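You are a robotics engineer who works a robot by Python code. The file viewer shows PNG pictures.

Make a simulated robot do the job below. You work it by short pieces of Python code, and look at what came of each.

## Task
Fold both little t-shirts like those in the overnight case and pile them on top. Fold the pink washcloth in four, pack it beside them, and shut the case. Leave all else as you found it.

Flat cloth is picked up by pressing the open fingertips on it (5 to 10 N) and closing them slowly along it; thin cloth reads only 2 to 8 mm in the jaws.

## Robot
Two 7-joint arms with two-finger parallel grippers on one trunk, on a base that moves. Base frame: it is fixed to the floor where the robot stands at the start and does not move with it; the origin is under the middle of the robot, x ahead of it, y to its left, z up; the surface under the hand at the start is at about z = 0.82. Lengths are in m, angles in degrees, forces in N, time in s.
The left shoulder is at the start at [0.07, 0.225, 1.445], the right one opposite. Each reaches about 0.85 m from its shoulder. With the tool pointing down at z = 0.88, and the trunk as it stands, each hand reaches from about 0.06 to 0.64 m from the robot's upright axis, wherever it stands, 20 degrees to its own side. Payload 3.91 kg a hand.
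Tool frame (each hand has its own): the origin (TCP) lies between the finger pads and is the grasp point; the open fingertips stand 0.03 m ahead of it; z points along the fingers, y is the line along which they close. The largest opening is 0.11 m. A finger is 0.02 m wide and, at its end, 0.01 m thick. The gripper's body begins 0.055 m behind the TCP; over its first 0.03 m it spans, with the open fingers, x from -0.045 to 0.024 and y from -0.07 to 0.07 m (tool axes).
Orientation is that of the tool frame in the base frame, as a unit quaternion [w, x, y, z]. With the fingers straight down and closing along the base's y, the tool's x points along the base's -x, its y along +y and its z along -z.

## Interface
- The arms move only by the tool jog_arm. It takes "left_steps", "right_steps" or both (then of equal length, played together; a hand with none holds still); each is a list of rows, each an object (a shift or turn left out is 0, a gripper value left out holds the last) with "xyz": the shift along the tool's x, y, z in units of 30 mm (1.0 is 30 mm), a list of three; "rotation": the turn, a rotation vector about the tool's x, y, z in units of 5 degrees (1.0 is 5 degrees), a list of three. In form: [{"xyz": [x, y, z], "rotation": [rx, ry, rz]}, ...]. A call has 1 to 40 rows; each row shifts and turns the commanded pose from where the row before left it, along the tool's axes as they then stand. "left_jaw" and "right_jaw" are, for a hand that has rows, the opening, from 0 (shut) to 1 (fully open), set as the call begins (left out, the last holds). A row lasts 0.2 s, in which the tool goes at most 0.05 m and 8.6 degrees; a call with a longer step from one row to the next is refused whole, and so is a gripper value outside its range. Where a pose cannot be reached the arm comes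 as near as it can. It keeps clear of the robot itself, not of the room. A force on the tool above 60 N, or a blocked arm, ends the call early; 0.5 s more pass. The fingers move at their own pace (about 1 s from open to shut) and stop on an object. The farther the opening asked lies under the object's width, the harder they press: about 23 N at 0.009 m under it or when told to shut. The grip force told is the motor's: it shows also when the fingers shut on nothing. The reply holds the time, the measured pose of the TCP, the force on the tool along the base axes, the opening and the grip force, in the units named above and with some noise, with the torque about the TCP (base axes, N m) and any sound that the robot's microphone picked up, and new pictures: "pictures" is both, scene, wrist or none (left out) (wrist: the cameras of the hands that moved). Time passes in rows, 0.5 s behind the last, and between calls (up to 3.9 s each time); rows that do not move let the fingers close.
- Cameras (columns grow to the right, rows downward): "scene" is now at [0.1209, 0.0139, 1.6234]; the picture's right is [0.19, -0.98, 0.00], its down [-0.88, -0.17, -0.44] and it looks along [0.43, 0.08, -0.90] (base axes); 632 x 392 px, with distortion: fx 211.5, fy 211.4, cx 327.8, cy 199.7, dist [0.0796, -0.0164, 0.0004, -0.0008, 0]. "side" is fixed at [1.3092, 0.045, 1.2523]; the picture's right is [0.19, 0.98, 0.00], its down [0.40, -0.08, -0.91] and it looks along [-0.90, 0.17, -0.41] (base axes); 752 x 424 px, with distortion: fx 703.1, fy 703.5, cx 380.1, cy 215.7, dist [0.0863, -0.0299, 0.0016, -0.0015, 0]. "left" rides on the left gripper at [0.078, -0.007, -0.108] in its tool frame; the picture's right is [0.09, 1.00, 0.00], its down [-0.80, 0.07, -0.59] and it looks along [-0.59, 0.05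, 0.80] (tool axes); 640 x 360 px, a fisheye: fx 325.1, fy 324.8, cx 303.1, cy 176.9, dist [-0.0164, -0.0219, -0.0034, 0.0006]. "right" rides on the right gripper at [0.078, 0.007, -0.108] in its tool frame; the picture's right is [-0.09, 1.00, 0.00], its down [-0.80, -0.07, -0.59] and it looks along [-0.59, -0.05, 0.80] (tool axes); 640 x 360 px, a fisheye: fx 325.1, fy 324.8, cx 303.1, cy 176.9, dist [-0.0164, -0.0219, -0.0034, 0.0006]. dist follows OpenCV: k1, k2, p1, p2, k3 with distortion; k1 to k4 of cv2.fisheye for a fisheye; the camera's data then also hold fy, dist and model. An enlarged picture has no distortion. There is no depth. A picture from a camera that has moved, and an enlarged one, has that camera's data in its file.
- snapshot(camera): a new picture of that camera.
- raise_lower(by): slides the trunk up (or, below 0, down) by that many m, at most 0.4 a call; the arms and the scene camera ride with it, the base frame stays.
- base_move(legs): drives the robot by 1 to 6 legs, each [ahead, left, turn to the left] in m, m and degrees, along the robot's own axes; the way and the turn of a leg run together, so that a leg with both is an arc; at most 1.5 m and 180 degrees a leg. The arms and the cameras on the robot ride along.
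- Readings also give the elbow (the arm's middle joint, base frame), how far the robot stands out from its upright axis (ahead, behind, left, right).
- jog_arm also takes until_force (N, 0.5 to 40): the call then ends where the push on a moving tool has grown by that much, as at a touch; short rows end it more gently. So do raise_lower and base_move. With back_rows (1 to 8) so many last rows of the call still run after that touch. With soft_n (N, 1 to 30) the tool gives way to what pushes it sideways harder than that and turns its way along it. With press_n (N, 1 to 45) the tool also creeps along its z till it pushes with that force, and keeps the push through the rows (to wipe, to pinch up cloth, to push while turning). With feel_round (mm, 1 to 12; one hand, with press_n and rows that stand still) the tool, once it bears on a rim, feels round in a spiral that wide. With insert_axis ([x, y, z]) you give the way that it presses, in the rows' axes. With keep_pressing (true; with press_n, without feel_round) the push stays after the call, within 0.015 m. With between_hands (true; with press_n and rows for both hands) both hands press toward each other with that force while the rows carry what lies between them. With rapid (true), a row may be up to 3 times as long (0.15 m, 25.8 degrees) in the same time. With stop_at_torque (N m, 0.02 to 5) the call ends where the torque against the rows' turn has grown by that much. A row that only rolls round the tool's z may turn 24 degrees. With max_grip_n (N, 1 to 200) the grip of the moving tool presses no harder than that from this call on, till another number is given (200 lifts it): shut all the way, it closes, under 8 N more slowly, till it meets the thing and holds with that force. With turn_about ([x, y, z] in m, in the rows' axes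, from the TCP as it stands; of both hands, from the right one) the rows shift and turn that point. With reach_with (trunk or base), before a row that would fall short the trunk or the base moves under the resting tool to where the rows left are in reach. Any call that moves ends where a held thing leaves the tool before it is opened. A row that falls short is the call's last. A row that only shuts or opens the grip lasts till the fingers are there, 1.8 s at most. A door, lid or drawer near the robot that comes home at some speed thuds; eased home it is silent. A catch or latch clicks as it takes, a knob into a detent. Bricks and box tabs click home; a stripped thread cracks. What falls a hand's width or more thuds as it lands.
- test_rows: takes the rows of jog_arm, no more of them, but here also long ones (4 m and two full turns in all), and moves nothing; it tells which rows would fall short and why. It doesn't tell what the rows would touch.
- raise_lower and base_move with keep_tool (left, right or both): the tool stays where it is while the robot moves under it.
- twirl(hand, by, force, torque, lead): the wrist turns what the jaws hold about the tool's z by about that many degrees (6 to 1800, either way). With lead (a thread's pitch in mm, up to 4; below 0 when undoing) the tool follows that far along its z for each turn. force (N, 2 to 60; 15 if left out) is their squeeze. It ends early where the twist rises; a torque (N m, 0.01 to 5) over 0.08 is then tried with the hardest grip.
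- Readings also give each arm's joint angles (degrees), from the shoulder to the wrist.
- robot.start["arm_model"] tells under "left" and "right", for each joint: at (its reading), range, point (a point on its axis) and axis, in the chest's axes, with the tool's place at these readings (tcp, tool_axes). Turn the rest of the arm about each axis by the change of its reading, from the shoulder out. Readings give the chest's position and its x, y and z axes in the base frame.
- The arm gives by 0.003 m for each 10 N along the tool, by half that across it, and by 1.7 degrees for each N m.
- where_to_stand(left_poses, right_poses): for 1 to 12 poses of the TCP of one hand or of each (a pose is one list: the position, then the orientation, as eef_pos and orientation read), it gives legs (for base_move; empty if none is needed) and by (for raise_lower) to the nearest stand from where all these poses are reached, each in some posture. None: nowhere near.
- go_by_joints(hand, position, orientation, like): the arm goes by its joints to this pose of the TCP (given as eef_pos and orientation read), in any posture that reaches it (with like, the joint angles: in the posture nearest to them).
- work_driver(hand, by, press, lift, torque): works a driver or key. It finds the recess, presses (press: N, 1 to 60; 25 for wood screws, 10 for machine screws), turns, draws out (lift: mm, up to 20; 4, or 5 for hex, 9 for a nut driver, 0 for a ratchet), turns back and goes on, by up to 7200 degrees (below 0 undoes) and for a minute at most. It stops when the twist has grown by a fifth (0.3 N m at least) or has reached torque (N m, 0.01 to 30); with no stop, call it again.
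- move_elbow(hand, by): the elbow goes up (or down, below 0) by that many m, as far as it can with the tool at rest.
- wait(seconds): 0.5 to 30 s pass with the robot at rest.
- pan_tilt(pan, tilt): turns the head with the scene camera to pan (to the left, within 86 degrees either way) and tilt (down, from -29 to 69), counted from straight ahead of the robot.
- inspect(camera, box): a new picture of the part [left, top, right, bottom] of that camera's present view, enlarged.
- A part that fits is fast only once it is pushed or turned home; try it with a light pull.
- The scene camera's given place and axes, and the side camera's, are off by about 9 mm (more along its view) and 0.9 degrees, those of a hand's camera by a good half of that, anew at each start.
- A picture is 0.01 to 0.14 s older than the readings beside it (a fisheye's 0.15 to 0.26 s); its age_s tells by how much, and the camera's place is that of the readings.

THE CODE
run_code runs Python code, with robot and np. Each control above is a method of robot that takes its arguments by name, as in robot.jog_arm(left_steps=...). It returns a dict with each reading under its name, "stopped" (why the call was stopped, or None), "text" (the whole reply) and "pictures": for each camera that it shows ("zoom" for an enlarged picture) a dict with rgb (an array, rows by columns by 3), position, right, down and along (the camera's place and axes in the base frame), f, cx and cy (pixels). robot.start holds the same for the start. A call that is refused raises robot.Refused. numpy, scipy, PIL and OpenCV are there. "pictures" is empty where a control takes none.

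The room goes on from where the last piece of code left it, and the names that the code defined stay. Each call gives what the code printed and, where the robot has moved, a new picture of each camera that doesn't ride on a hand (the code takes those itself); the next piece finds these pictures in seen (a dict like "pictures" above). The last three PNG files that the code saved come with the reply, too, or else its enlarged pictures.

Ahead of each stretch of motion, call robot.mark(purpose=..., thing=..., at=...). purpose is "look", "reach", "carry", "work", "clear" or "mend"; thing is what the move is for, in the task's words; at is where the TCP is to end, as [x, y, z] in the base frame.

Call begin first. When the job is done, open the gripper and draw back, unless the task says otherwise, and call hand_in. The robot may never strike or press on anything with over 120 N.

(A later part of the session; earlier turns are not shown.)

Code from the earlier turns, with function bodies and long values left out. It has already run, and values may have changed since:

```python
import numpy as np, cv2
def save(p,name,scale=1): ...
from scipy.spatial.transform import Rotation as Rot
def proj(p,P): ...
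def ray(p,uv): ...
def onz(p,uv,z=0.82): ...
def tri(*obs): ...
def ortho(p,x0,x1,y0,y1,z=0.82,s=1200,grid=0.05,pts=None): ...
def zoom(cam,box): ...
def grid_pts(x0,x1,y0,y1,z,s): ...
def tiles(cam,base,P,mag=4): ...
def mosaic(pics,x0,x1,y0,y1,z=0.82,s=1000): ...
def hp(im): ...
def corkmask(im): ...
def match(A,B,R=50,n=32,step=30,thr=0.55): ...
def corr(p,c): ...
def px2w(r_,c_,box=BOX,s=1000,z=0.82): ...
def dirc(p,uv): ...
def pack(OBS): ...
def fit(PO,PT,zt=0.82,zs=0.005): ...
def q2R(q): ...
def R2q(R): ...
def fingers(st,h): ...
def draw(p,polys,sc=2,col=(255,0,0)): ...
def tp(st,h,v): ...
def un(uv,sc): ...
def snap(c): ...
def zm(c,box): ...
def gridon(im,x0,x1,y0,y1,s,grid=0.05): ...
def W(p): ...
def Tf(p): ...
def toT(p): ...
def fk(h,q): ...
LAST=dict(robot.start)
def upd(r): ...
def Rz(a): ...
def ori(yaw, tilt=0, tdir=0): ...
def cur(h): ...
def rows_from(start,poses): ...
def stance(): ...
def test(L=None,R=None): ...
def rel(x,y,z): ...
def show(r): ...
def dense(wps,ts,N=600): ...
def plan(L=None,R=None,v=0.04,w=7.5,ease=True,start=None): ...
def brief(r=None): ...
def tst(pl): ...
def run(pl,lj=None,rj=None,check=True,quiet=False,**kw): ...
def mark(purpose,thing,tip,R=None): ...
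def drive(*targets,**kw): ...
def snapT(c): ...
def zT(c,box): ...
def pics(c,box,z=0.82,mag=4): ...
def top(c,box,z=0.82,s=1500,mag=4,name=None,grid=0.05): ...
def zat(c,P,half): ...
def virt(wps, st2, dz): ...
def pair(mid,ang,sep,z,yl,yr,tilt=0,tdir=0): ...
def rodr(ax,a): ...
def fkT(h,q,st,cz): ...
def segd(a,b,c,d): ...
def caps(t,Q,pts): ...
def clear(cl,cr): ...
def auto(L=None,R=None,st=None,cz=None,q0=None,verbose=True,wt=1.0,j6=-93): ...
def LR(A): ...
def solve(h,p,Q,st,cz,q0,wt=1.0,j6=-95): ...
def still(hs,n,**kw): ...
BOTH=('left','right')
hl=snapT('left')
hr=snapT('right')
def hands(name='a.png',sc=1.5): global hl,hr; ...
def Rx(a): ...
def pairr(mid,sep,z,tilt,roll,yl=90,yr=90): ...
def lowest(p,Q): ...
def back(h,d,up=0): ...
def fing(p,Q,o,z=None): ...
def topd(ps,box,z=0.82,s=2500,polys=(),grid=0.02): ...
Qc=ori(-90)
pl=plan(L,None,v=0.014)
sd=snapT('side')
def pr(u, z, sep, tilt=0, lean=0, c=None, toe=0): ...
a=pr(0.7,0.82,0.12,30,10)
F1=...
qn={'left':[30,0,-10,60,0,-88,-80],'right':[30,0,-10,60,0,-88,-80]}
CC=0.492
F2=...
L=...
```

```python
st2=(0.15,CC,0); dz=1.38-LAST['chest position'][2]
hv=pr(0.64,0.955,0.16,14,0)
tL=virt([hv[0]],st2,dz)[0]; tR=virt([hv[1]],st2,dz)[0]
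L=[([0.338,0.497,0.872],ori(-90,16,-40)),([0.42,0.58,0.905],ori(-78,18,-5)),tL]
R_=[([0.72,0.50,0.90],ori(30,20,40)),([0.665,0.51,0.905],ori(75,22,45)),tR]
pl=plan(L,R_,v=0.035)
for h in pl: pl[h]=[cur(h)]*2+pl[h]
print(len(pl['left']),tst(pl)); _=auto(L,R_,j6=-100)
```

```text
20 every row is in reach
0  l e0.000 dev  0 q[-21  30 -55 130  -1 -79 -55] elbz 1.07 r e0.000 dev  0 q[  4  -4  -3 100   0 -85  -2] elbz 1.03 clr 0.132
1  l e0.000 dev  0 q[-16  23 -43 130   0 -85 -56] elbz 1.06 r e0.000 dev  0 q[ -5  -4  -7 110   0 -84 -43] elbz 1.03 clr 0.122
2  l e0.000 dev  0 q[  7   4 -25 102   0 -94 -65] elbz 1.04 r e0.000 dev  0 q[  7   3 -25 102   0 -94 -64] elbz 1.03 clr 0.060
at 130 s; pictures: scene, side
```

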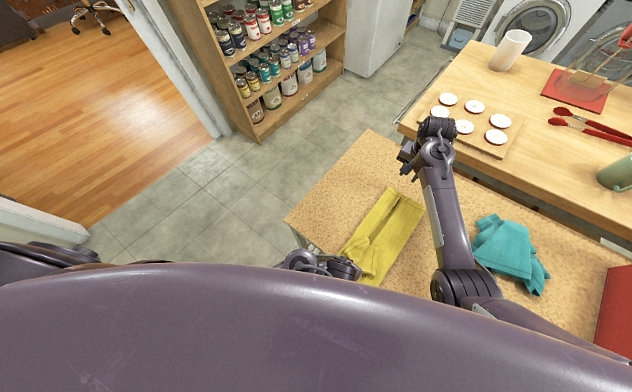

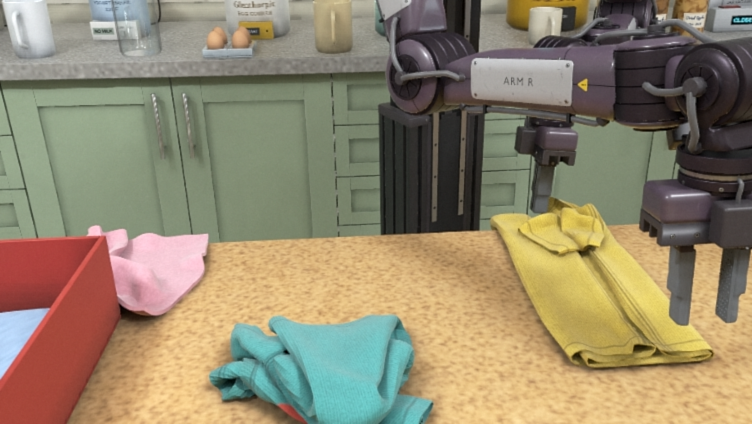

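```python
for h in pl: pl[h]=[cur(h)]+pl[h]
mark('reach','yellow t-shirt, hem',[0.70,0.55,0.822],ori(-90))
r=run(pl,lj=0.2,quiet=True)
r=drive(st2)
r=upd(robot.raise_lower(by=dz)); brief(r)
ps,_=top('scene',(0.30,0.80,0.3,0.7),name='b.png',s=2000,mag=4)
save(zT('side',[480,190,752,414]),'c.png',1.5)
hands()
```

```text
left tip [0.64  0.571 0.907] F [-0.6  1.2  0. ] open 0.022 grip 0.0 q [  7  -1 -16 101 -36 -95 -39] elb [0.271 0.706 1.035]
right tip [0.64  0.41  0.905] F [-0.4  0.6  0.4] open 0.0327 grip 0.1 q [  7   0 -16 101 -35 -95 -39] elb [0.272 0.275 1.035]
stance [0.146 0.492 0.3  ] chest z 1.3303 t 137.5
left tip [0.64  0.571 0.955] F [-0.6  0.2  1.7] open 0.022 grip 0.0 q [  7  -1 -16 101 -36 -95 -39] elb [0.271 0.706 1.084]
right tip [0.64  0.411 0.955] F [-0.6  1.2  1.3] open 0.0327 grip 0.1 q [  7   0 -16 101 -35 -95 -39] elb [0.272 0.275 1.084]
stance [0.146 0.492 0.3  ] chest z 1.3798 t 138.7
at 139 s; pictures: scene, side, b.png, c.png, a.png
```

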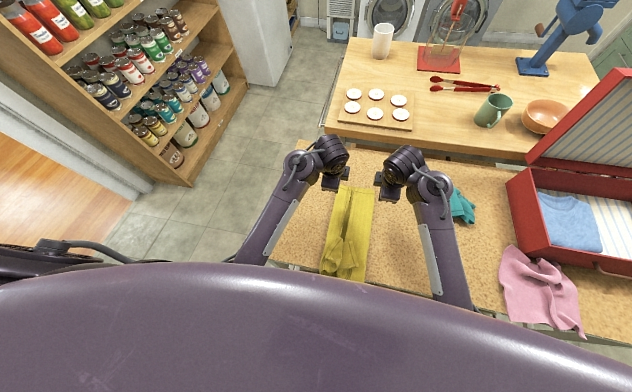

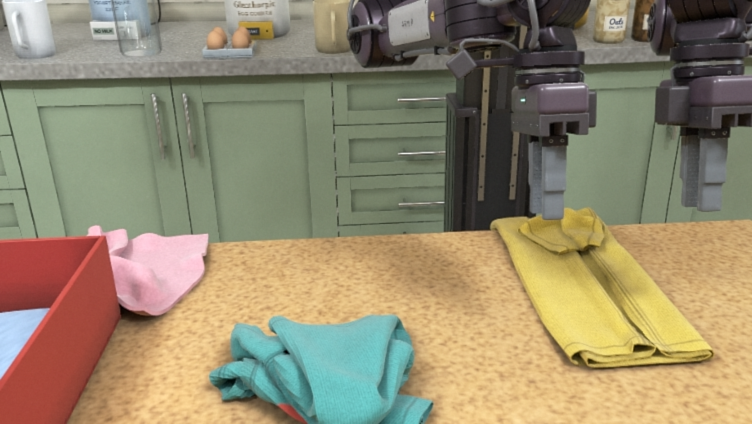

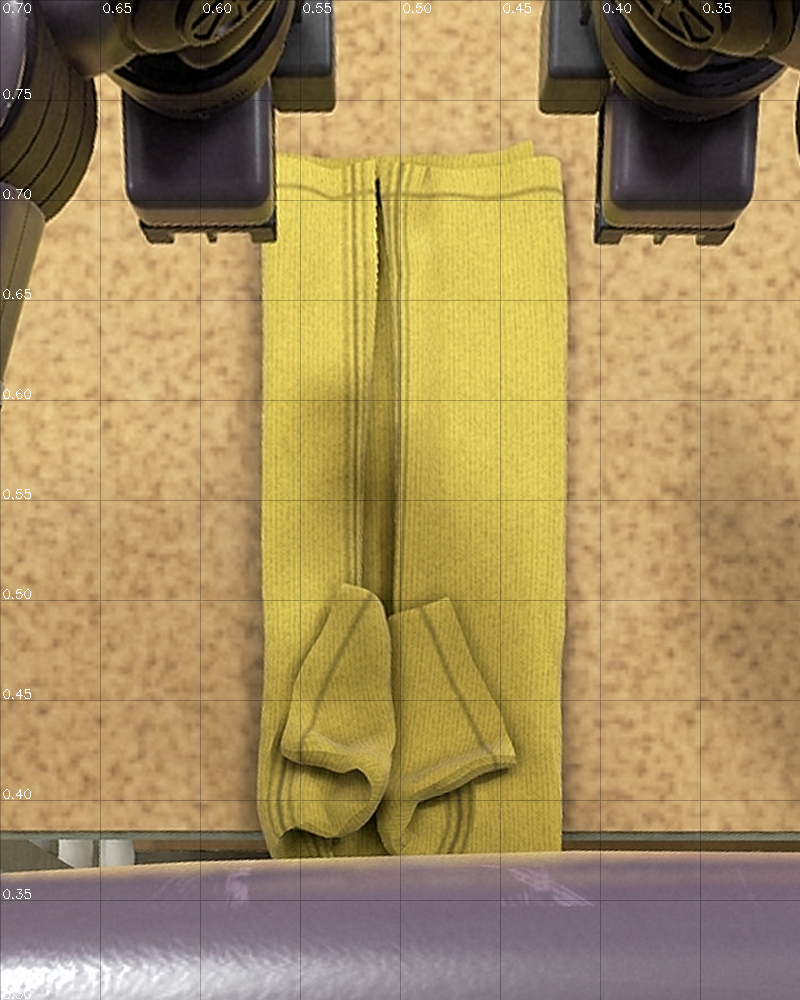

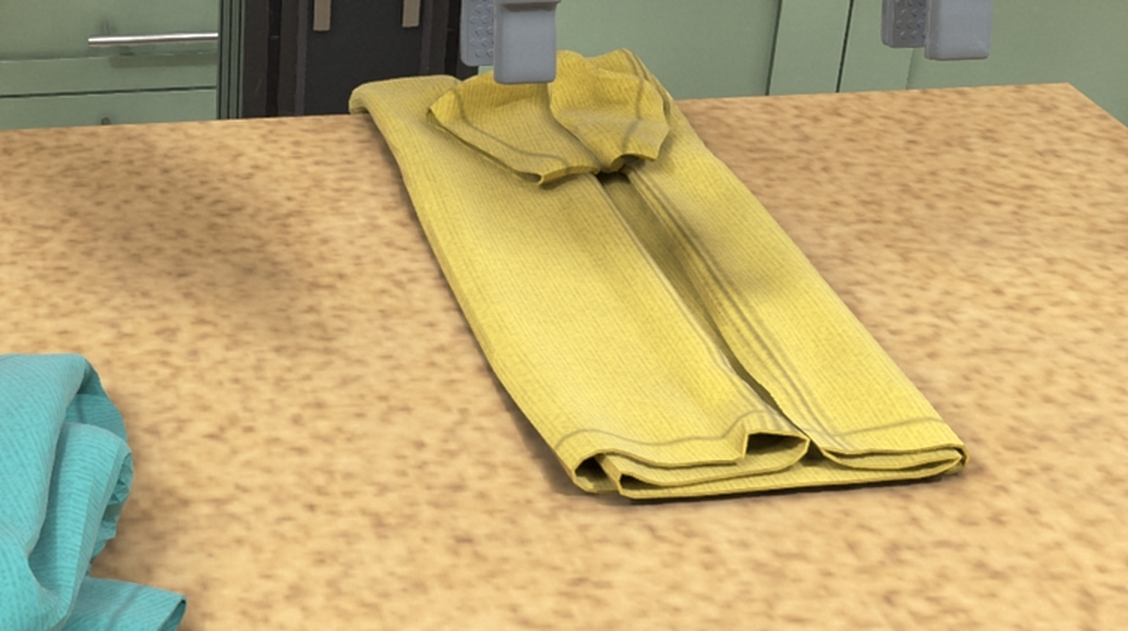

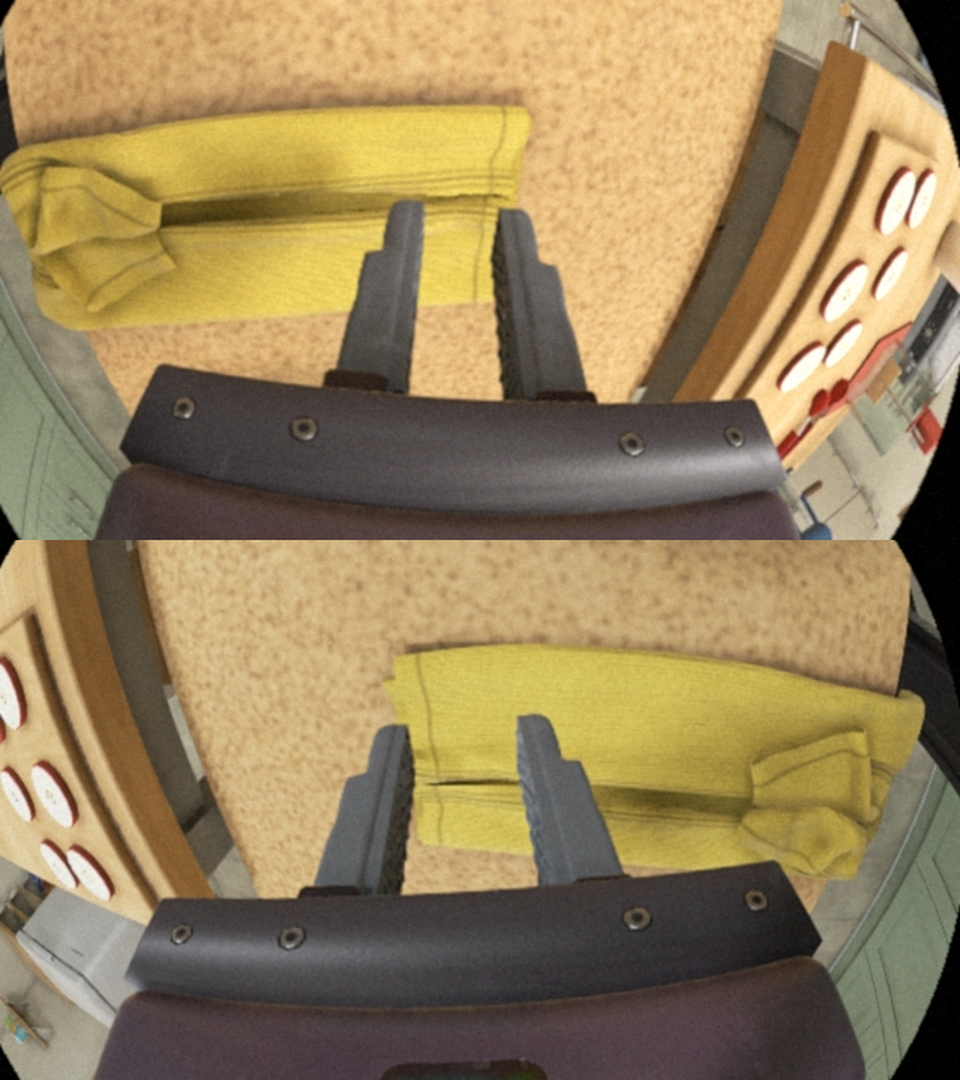

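```python
CC=0.493
A=[pr(0.695,0.875,0.124,4,1),pr(0.704,0.829,0.116,0,0)]
pl=plan(*LR(A),v=0.025); print(tst(pl))
r=run(pl,lj=0.365,rj=0.365,quiet=True)
r=still(BOTH,6,press_n=7)
hands('c.png')
r=still(BOTH,7,press_n=7,left_jaw=0,right_jaw=0,max_grip_n=25)
hands()
save(zT('side',[520,260,752,414]),'b.png',1.5)
```

```text
every row is in reach
  > left joints allow a turn about the tool's z of: [160.0, -70.0]
  > right joints allow a turn about the tool's z of: [70.0, -160.0]
left tip [0.705 0.551 0.823] F [-1.5  0.5  7.4] open 0.0399 grip 0.1 q [ 31  -5 -19  49 -28 -78 -44] elb [0.386 0.685 1.134]
right tip [0.704 0.435 0.824] F [-0.8  1.   5.2] open 0.0407 grip 0.2 q [ 30  -5 -19  50 -28 -78 -44] elb [0.385 0.298 1.132]
stance [0.146 0.492 0.3  ] chest z 1.38 t 142.3
  > left joints allow a turn about the tool's z of: [160.0, -70.0]
  > right joints allow a turn about the tool's z of: [70.0, -160.0]
left tip [0.704 0.551 0.823] F [-2.3  1.5  7.4] open 0.0046 grip 23.3 q [ 31  -5 -19  48 -28 -78 -44] elb [0.388 0.685 1.135]
right tip [0.704 0.435 0.823] F [-2.2 -0.5  6.9] open 0.0042 grip 22.8 q [ 31  -5 -19  49 -28 -78 -44] elb [0.387 0.299 1.133]
stance [0.146 0.492 0.3  ] chest z 1.3799 t 144.7
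at 145 s; pictures: scene, side, c.png, a.png, b.png
```

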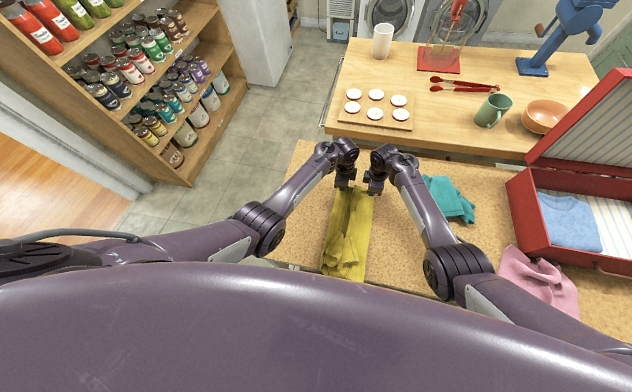

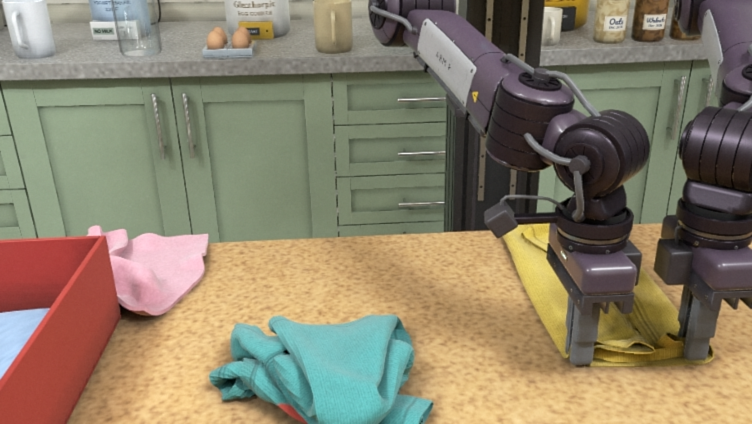

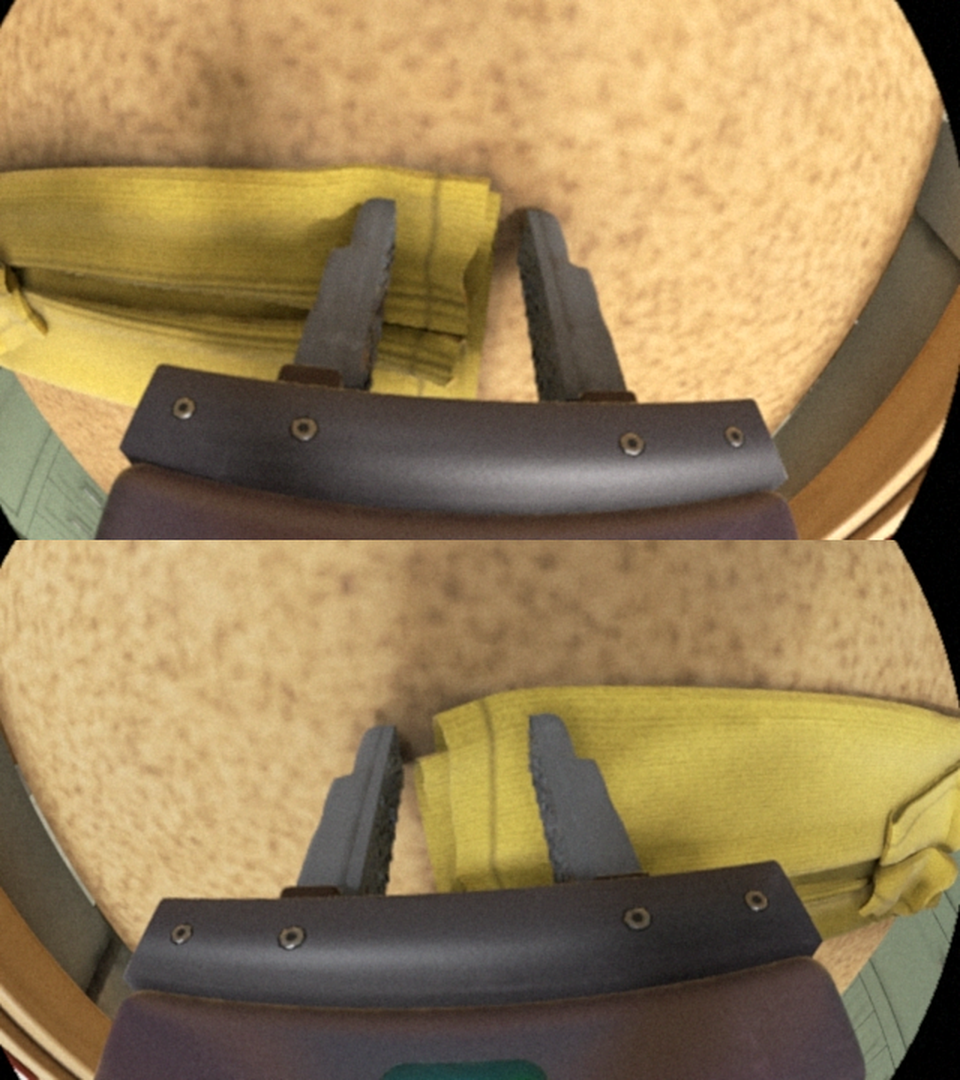

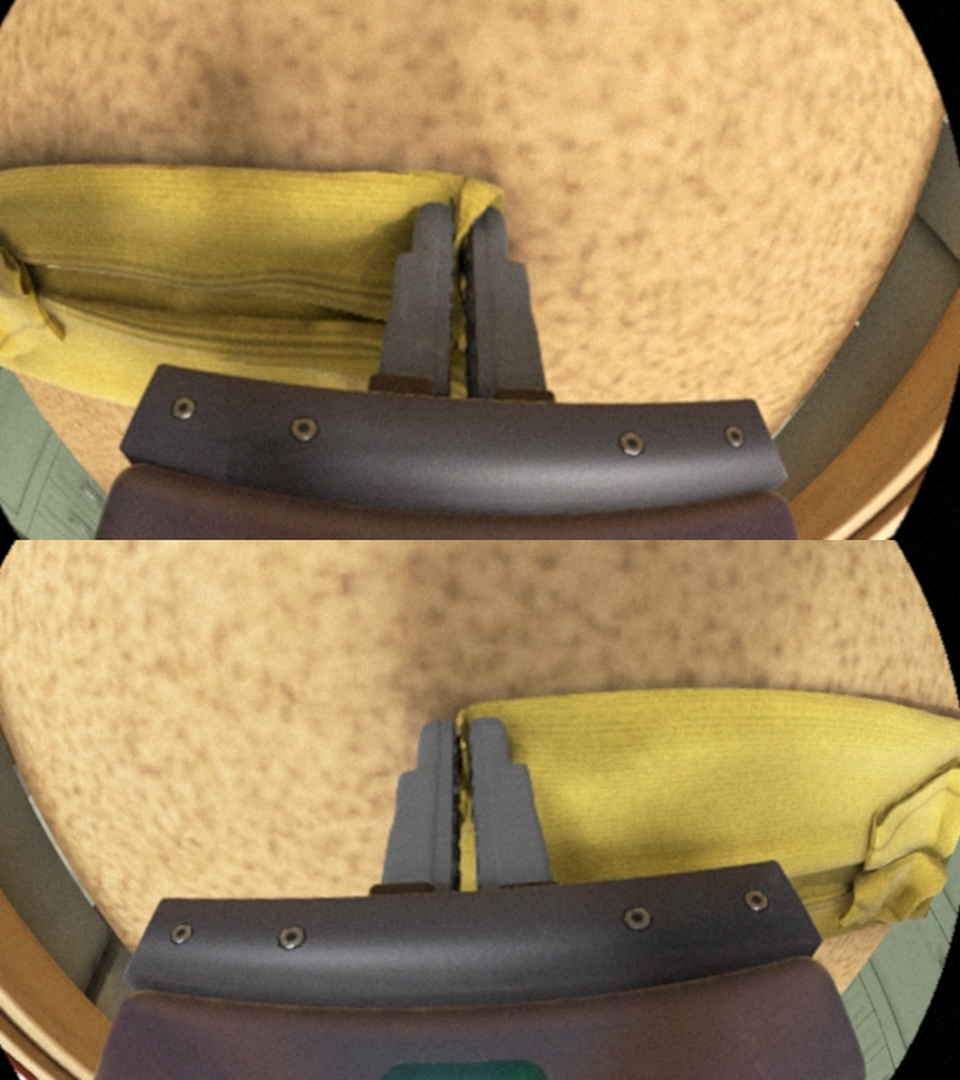

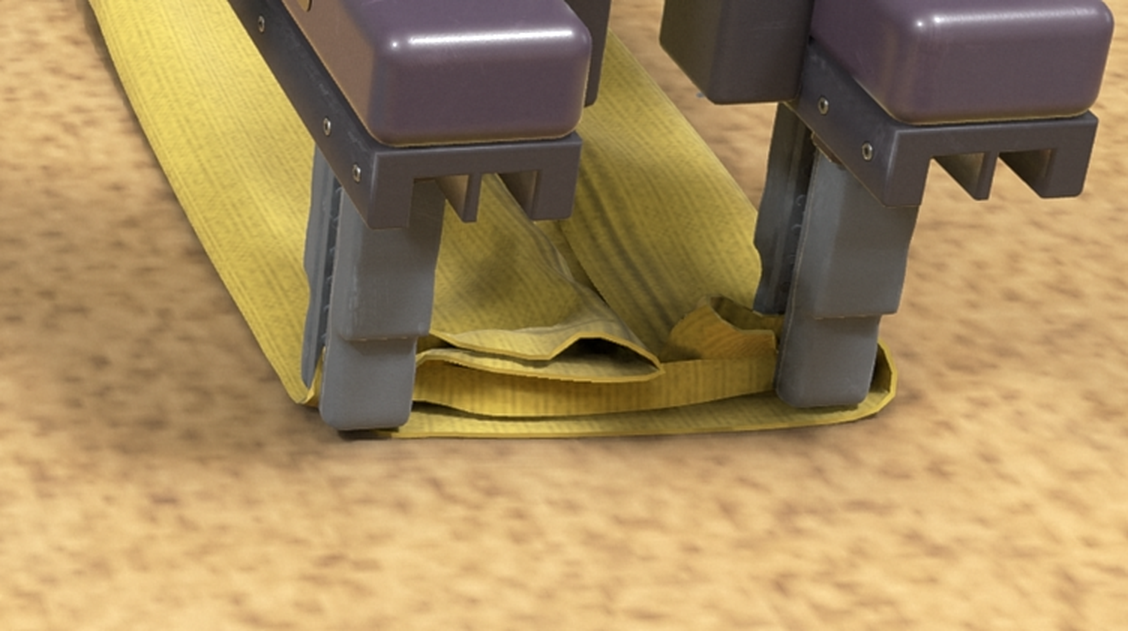

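```python
A=[pr(0.665,0.888,0.118,5,3),pr(0.56,0.955,0.118,22,6),pr(0.46,0.93,0.118,38,6),pr(0.40,0.885,0.118,48,6),pr(0.382,0.866,0.118,52,6)]
pl=plan(*LR(A),v=0.028); print(len(pl['left']),tst(pl))
mark('work','yellow t-shirt, fold it in half',A[-1][0][0],A[-1][0][1])
r=run(pl)
hands()
save(zT('side',[460,170,700,310]),'b.png',1.5)
ps,_=top('scene',(0.30,0.70,0.3,0.7),name='c.png',s=2000,mag=4)
```

```text
17 every row is in reach
  > left joints allow a turn about the tool's z of: [50.0, -80.0]
  > right joints allow a turn about the tool's z of: [80.0, -50.0]
left tip [0.381 0.553 0.862] F [-1.  -1.1  1.8] open 0.0038 grip 23.1 q [  54    5 -147  110  -35 -104   90] elb [0.451 0.732 1.192]
right tip [0.381 0.433 0.863] F [-2.5  4.6  2. ] open 0.0034 grip 23.0 q [  55    5 -147  110  -31 -104   87] elb [0.454 0.254 1.194]
stance [0.146 0.492 0.3  ] chest z 1.38 t 149.9
at 150 s; pictures: scene, side, a.png, b.png, c.png
```

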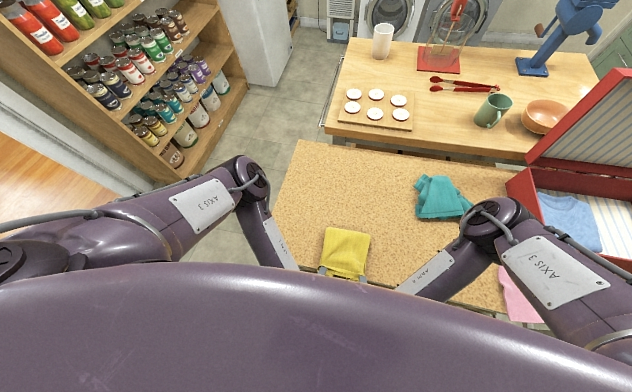

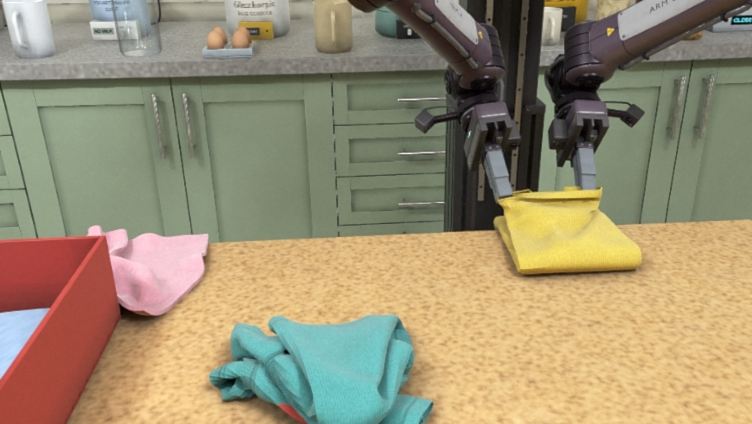

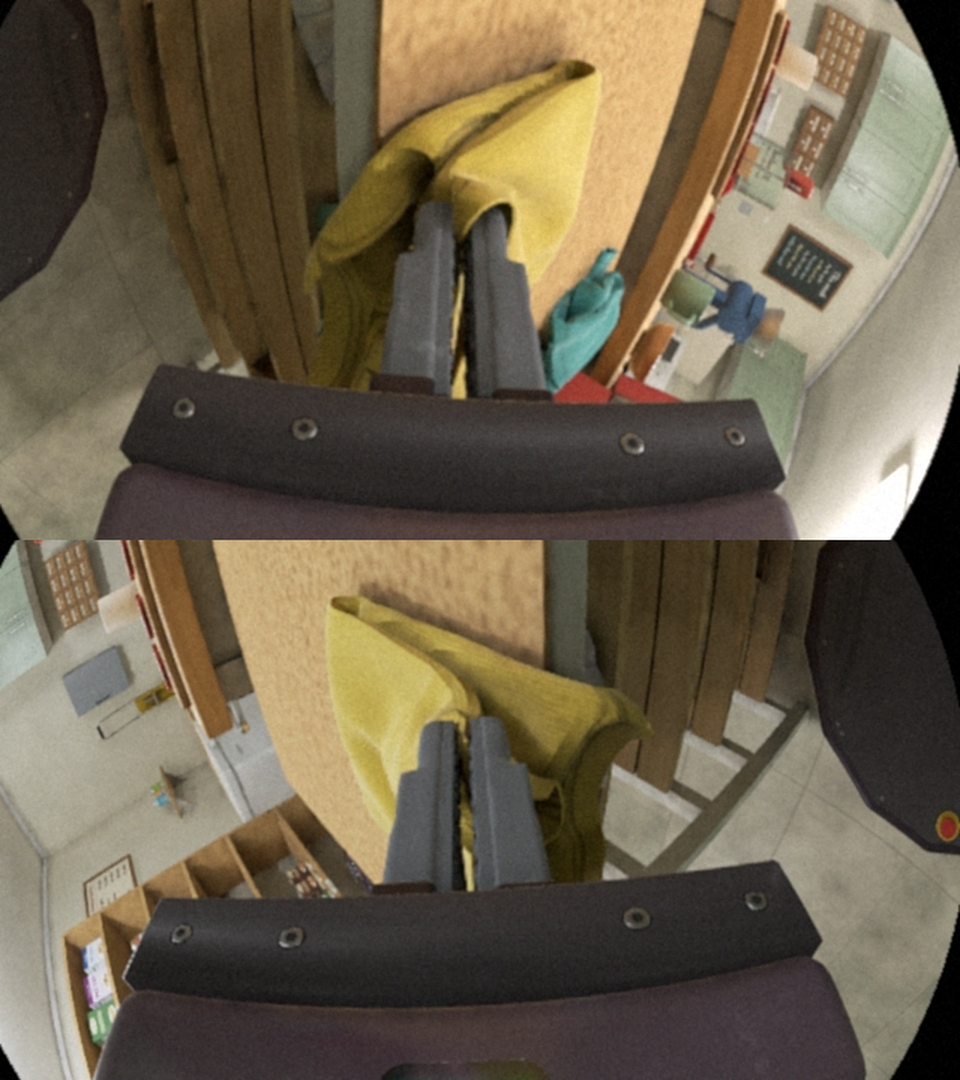

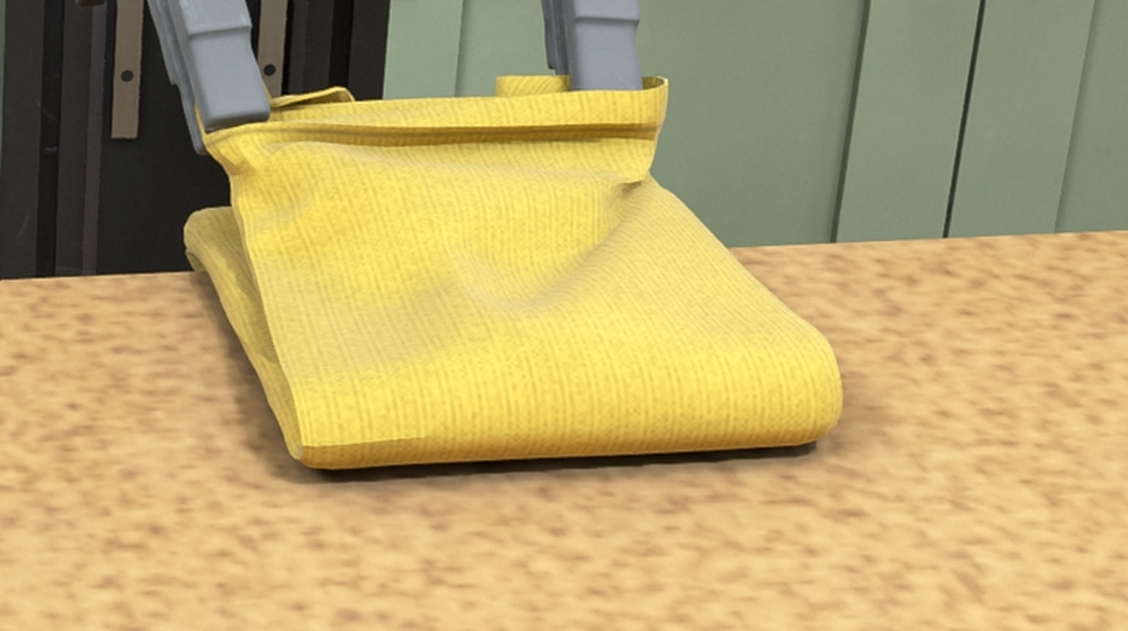

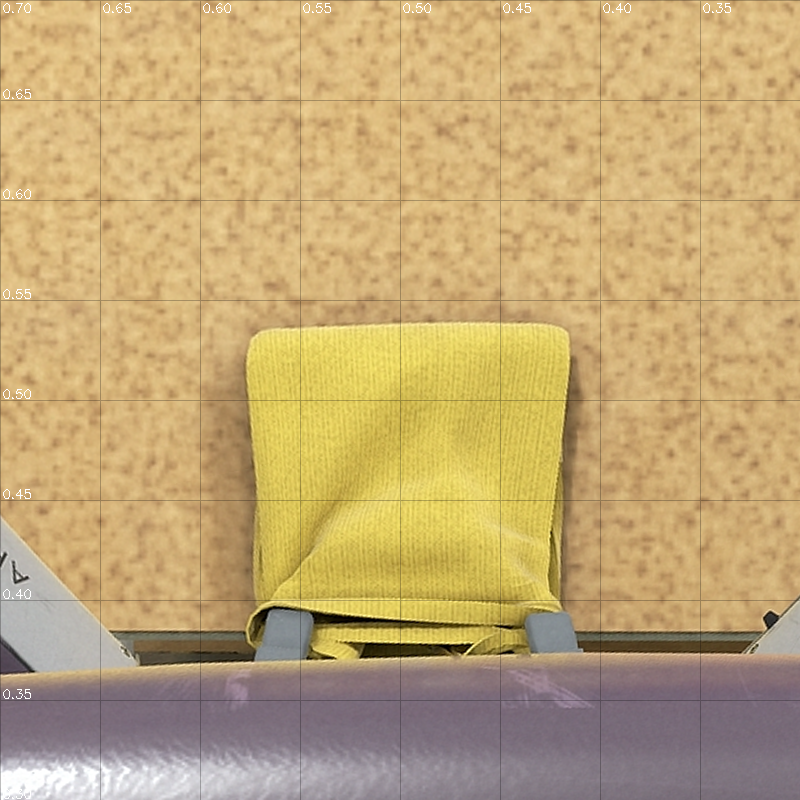

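```python
print('R collar pt',onz(hr,un((650,732-540),1.5),0.81),onz(hr,un((650,732-540),1.5),0.82))
print('L collar pt',onz(hl,un((310,290),1.5),0.81),onz(hl,un((310,290),1.5),0.82))
sd=snapT('side'); print('counter edge',onz(sd,(300,70),0.9),onz(sd,(300,70),0.85))
E=[pr(0.22,0.885,0.13,52,6),pr(0.29,0.85,0.125,68,8),pr(0.33,0.826,0.12,80,8),pr(0.378,0.826,0.118,80,8)]
for st2 in[(-0.04,0.492,0.3),(-0.10,0.492,0.3)]:
    print(test(virt(LR(E)[0],st2,0),virt(LR(E)[1],st2,0))['text'])
    _=auto(*LR(E),st=st2,q0={'left':[0,10,-30,100,0,-50,-70],'right':[0,10,-30,100,0,-50,-70]})
```

```text
R collar pt [0.343 0.436 0.81 ] [0.338 0.428 0.82 ]
L collar pt [0.353 0.504 0.81 ] [0.347 0.516 0.82 ]
counter edge [-0.353  0.122  0.9  ] [-0.585  0.112  0.85 ]
left hand would fall short: row 4 (row 4: joint 3, 5, 6 at its end (1 is at the shoulder); short by 0.038 m and 0.0 degrees; another posture of the arm reaches the last pose; with reach_with the robot looks for a place from which the rows are in reach)
right hand would fall short: row 4 (row 4: joint 3, 5 at its end (1 is at the shoulder); short by 0.036 m and 0.0 degrees; another posture of the arm reaches the last pose; with reach_with the robot looks for a place from which the rows are in reach)
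0  l e0.000 dev  0 q[ -60    1  -27  116   19   -3 -101] elbz 1.21 r e0.000 dev  0 q[ -60    1  -27  116   19   -3 -101] elbz 1.21 clr 0.053
1  l e0.000 dev  0 q[-46  -5 -18  97   7  16 -99] elbz 1.16 r e0.000 dev  0 q[ -46   -5  -18   97    7   16 -100] elbz 1.16 clr 0.054
2  l e0.000 dev  0 q[-33  -6 -15  78   4  34 -99] elbz 1.12 r e0.000 dev  0 q[-33  -6 -16  78   6  34 -98] elbz 1.12 clr 0.049
3  l e0.000 dev  0 q[-26  -6 -16  74   6  30 -97] elbz 1.10 r e0.000 dev  0 q[-26  -6 -16  74   7  31 -96] elbz 1.10 clr 0.047
left hand would fall short: row 2, 3, 4 (row 2: the arm would meet the other arm; short by 0.004 m and 0.0 degrees; another posture of the arm reaches the last pose; with reach_with the robot looks for a place from which the rows are in reach)
right hand would fall short: row 3, 4 (row 3: joint 3, 5 at its end (1 is at the shoulder); short by 0.047 m and 11.0 degrees; another posture of the arm reaches the last pose; with reach_with the robot looks for a place from which the rows are in reach)
0  l e0.000 dev  1 q[ -51   -2  -25  114   18  -11 -101] elbz 1.18 r e0.000 dev  1 q[ -51   -2  -25  114   18  -11 -101] elbz 1.18 clr 0.053
1  l e0.000 dev  0 q[-37  -6 -17  94   6  10 -99] elbz 1.13 r e0.000 dev  0 q[-37  -6 -17  94   7  10 -99] elbz 1.13 clr 0.054
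2  l e0.000 dev  0 q[-25  -6 -16  74   6  29 -96] elbz 1.10 r e0.000 dev  0 q[-25  -6 -16  74   7  29 -96] elbz 1.10 clr 0.049
3  l e0.000 dev  0 q[-17  -6 -16  69   8  27 -94] elbz 1.09 r e0.000 dev  0 q[-17  -6 -17  69   9  27 -94] elbz 1.09 clr 0.047
at 150 s; pictures: scene, side
```

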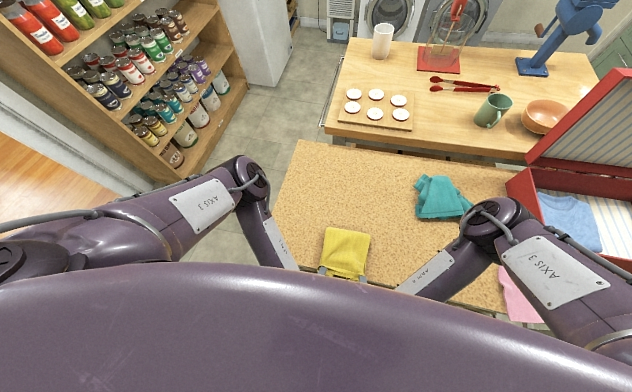

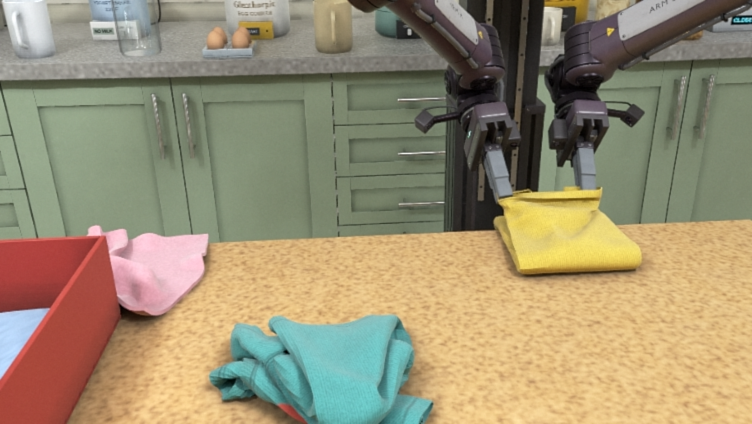

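```python
def camat(h,tip,Q):
    p0=snapT(h); t0,Q0_=cur(h); Rr=Q@Q0_.T; q=dict(p0)
    q['position']=tip+Rr@(p0['position']-t0)
    for k in('right','down','along'): q[k]=Rr@p0[k]
    return q
t,Q,_=fkT('left',[7,3,-20,104,23,-99,76],(0.134,0.473,0.3),1.444); cm=camat('left',t,Q)
for uv in[(880,375),(925,230),(932,110),(830,428)]: print(onz(cm,un(uv,1.5),0))
t,Q,_=fkT('right',[-8,-7,-4,110,-39,-101,-84],(0.134,0.473,0.3),1.444); cm=camat('right',t,Q)
for uv in[(765,800-540),(850,720-540),(915,595-540)]: print(onz(cm,un(uv,1.5),0))
```

```text
[-0.822  1.831  0.   ]
[-0.7    1.142  0.   ]
[-0.588  0.729  0.   ]
[-0.703  2.168  0.   ]
[-0.569  0.454  0.   ]
[-0.63   0.056  0.   ]
[-0.57  -0.477  0.   ]
at 150 s; pictures: none, as the robot has not moved
```

```python
for st2,dz in[((-0.11,0.492,0.3),0),((-0.11,0.492,0.3),-0.08),((-0.11,0.492,0.3),-0.14)]:
  for t1,u1 in[(30,0.27),(45,0.29)]:
    E=[pr(u1,0.86,0.15,t1,3),pr(0.30,0.835,0.135,62,5),pr(0.32,0.824,0.125,78,6),pr(0.378,0.826,0.118,78,6)]
    print(st2,dz,t1,test(virt(LR(E)[0],st2,dz),virt(LR(E)[1],st2,dz))['text'][:260])
```

```text
(-0.11, 0.492, 0.3) 0 30 left hand would fall short: row 2 (row 2: joint 3 at its end (1 is at the shoulder); short by 0.02 m and 15.0 degrees; another posture of the arm reaches the last pose; with reach_with the robot looks for a place from which the rows are in reach)
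right hand wo
(-0.11, 0.492, 0.3) 0 45 left hand would fall short: row 2 (row 2: joint 3 at its end (1 is at the shoulder); short by 0.03 m and 16.0 degrees; another posture of the arm reaches the last pose; with reach_with the robot looks for a place from which the rows are in reach)
right hand wo
(-0.11, 0.492, 0.3) -0.08 30 left hand would fall short: row 4 (row 4: the arm would meet the other arm; short by 0.022 m and 0.0 degrees; another posture of the arm reaches the last pose; with reach_with the robot looks for a place from which the rows are in reach)
right hand would fall 
(-0.11, 0.492, 0.3) -0.08 45 left hand would fall short: row 4 (row 4: the arm would meet the other arm; short by 0.022 m and 0.0 degrees; another posture of the arm reaches the last pose; with reach_with the robot looks for a place from which the rows are in reach)
right hand would fall 
(-0.11, 0.492, 0.3) -0.14 30 every row is in reach
(-0.11, 0.492, 0.3) -0.14 45 every row is in reach
at 150 s; pictures: scene, side
```

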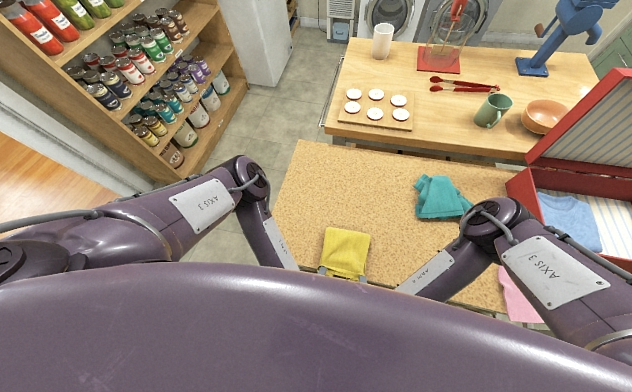

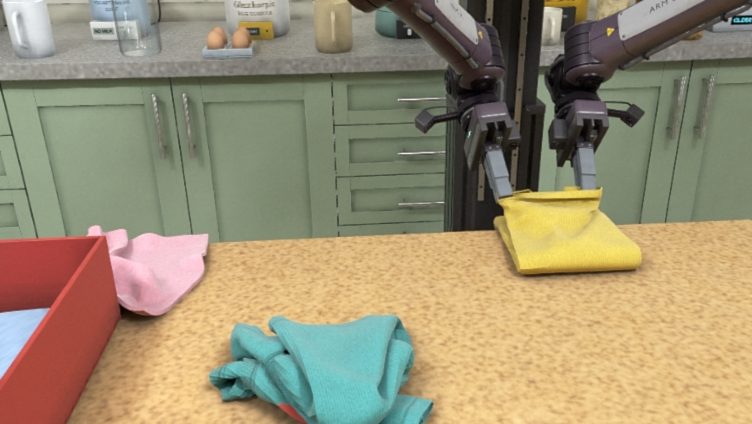

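```python
mark('clear','yellow t-shirt',[0.125,0.553,0.862],cur('left')[1])
r=still(BOTH,3,left_jaw=0.16,right_jaw=0.16)
r=drive((-0.11,0.492,0))
save(zT('side',[460,170,700,310]),'b.png',1.5)
ps,_=top('scene',(0.28,0.60,0.35,0.65),name='c.png',s=2800,mag=6)
hands()
```

```text
> left joints allow a turn about the tool's z of: [50.0, -80.0]
  > right joints allow a turn about the tool's z of: [80.0, -50.0]
left tip [0.381 0.553 0.862] F [-0.5 -0.5  1.6] open 0.0179 grip 0.2 q [  54    5 -147  110  -35 -104   90] elb [0.451 0.732 1.192]
right tip [0.381 0.433 0.864] F [-3.   3.3  1.7] open 0.0175 grip 0.2 q [  55    5 -147  110  -31 -104   87] elb [0.454 0.254 1.194]
stance [0.146 0.492 0.3  ] chest z 1.38 t 155.4
left tip [0.127 0.552 0.862] F [-2.  -2.1 -0.1] open 0.0179 grip 0.0 q [  54    5 -147  110  -35 -104   90] elb [0.199 0.73  1.192]
right tip [0.126 0.433 0.864] F [-1.8  3.9  0.4] open 0.0175 grip 0.1 q [  55    5 -147  110  -31 -104   87] elb [0.199 0.253 1.194]
stance [-0.103  0.493 -0.3  ] chest z 1.38 t 157.8
at 158 s; pictures: scene, side, b.png, c.png, a.png
```

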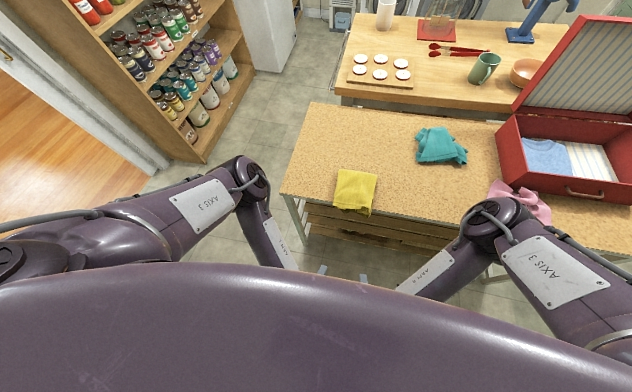

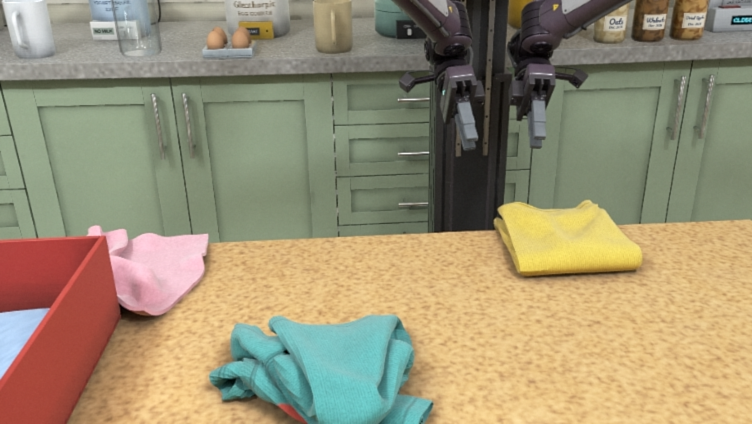

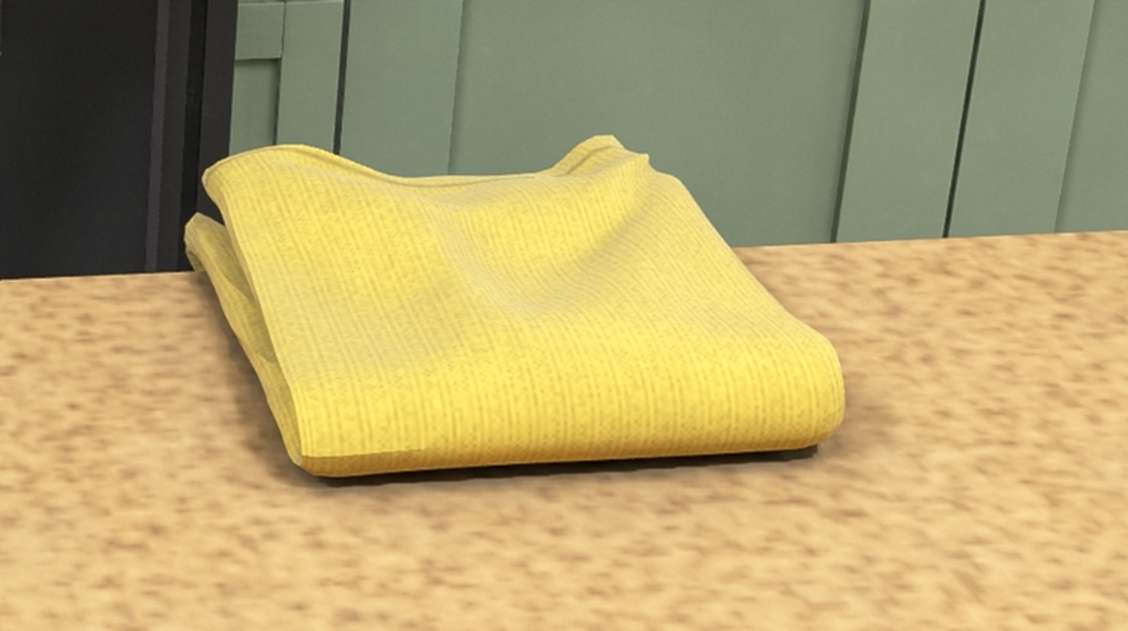

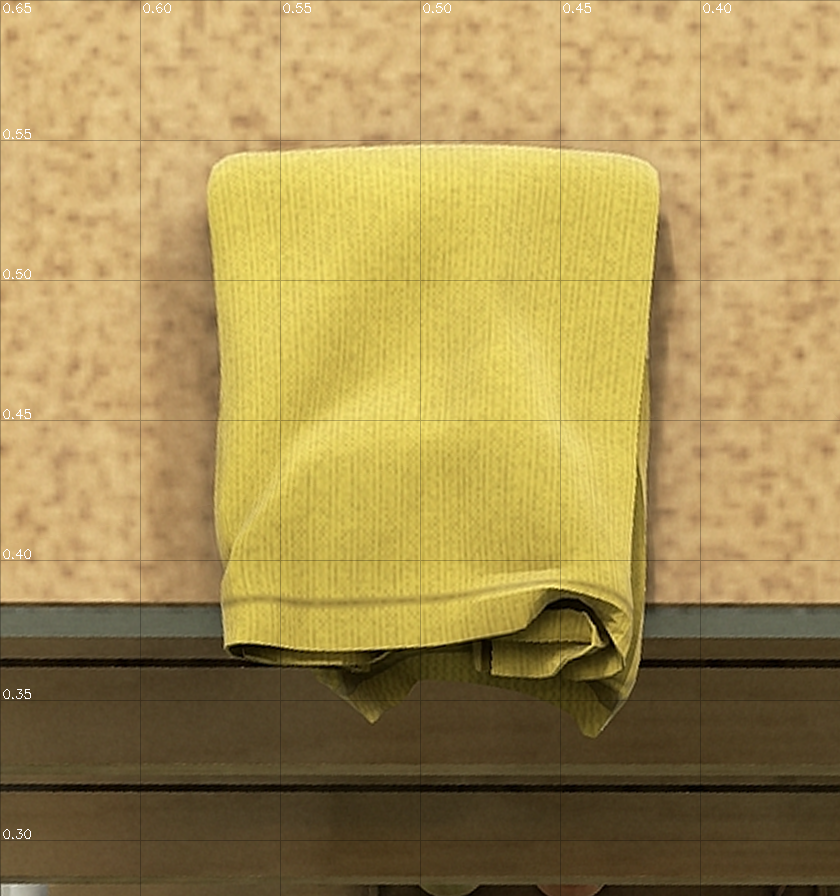

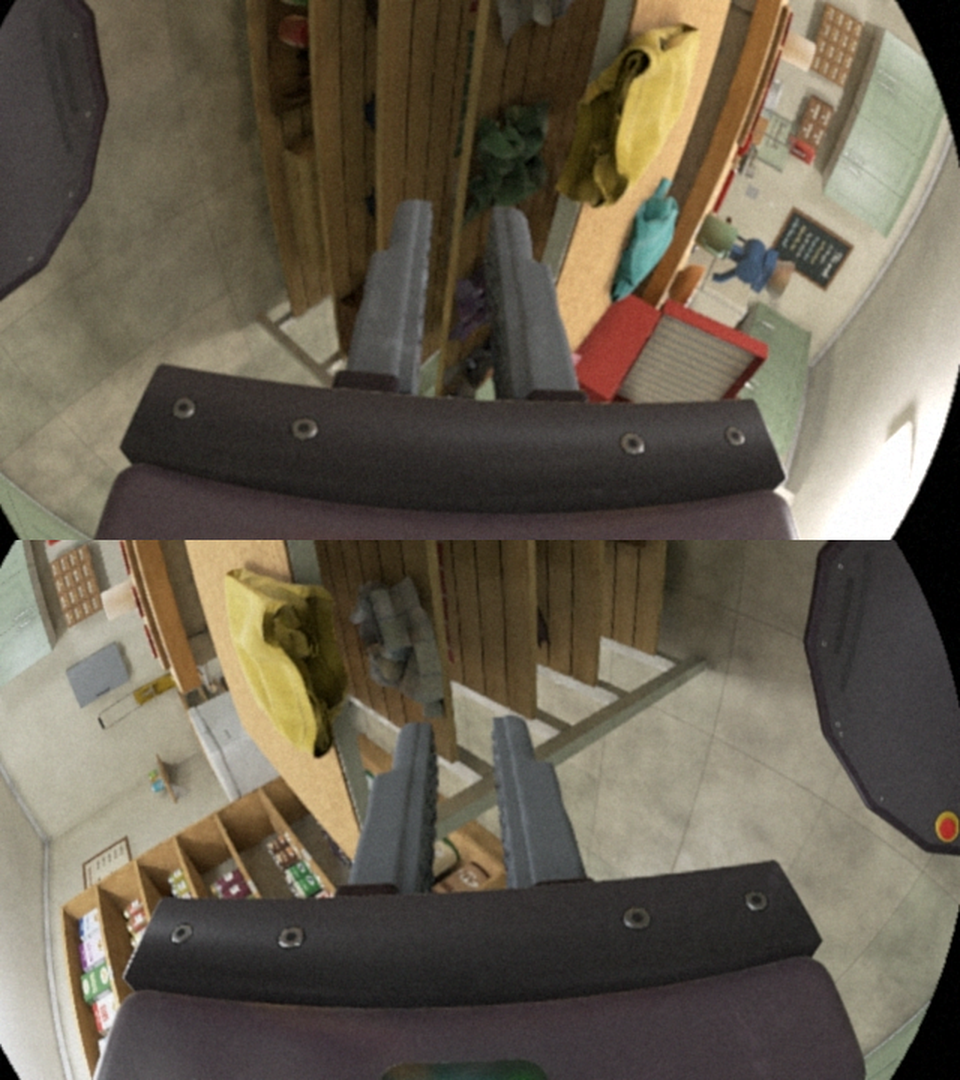

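```python
zl_=zat('left',[0.37,0.493,0.835],130); zr_=zat('right',[0.37,0.493,0.835],130)
def frontview(p,u,v0,v1,z0,z1,s=4000):
    Wd=int((v1-v0)*s); H=int((z1-z0)*s)
    Zz,V=np.meshgrid(z1-np.arange(H)/s,v1-np.arange(Wd)/s,indexing='ij')
    uv=proj(p,np.stack([np.full(V.size,u),V.ravel(),Zz.ravel()],1)).reshape(H,Wd,2).astype(np.float32)
    im=cv2.remap(p['rgb'],uv[...,0],uv[...,1],cv2.INTER_CUBIC)
    im=(255*(im/255.)**0.7).astype(np.uint8)
    return gridon(im,z0,z1,v0,v1,s,0.02)
save(np.vstack([frontview(p,0.36,0.38,0.60,0.78,0.90) for p in(zl_,zr_)]),'a.png')
print(zl_['position'],zr_['position'])
```

```text
[0.022 0.651 0.932] [0.02  0.343 0.941]
at 158 s; pictures: a.png
```

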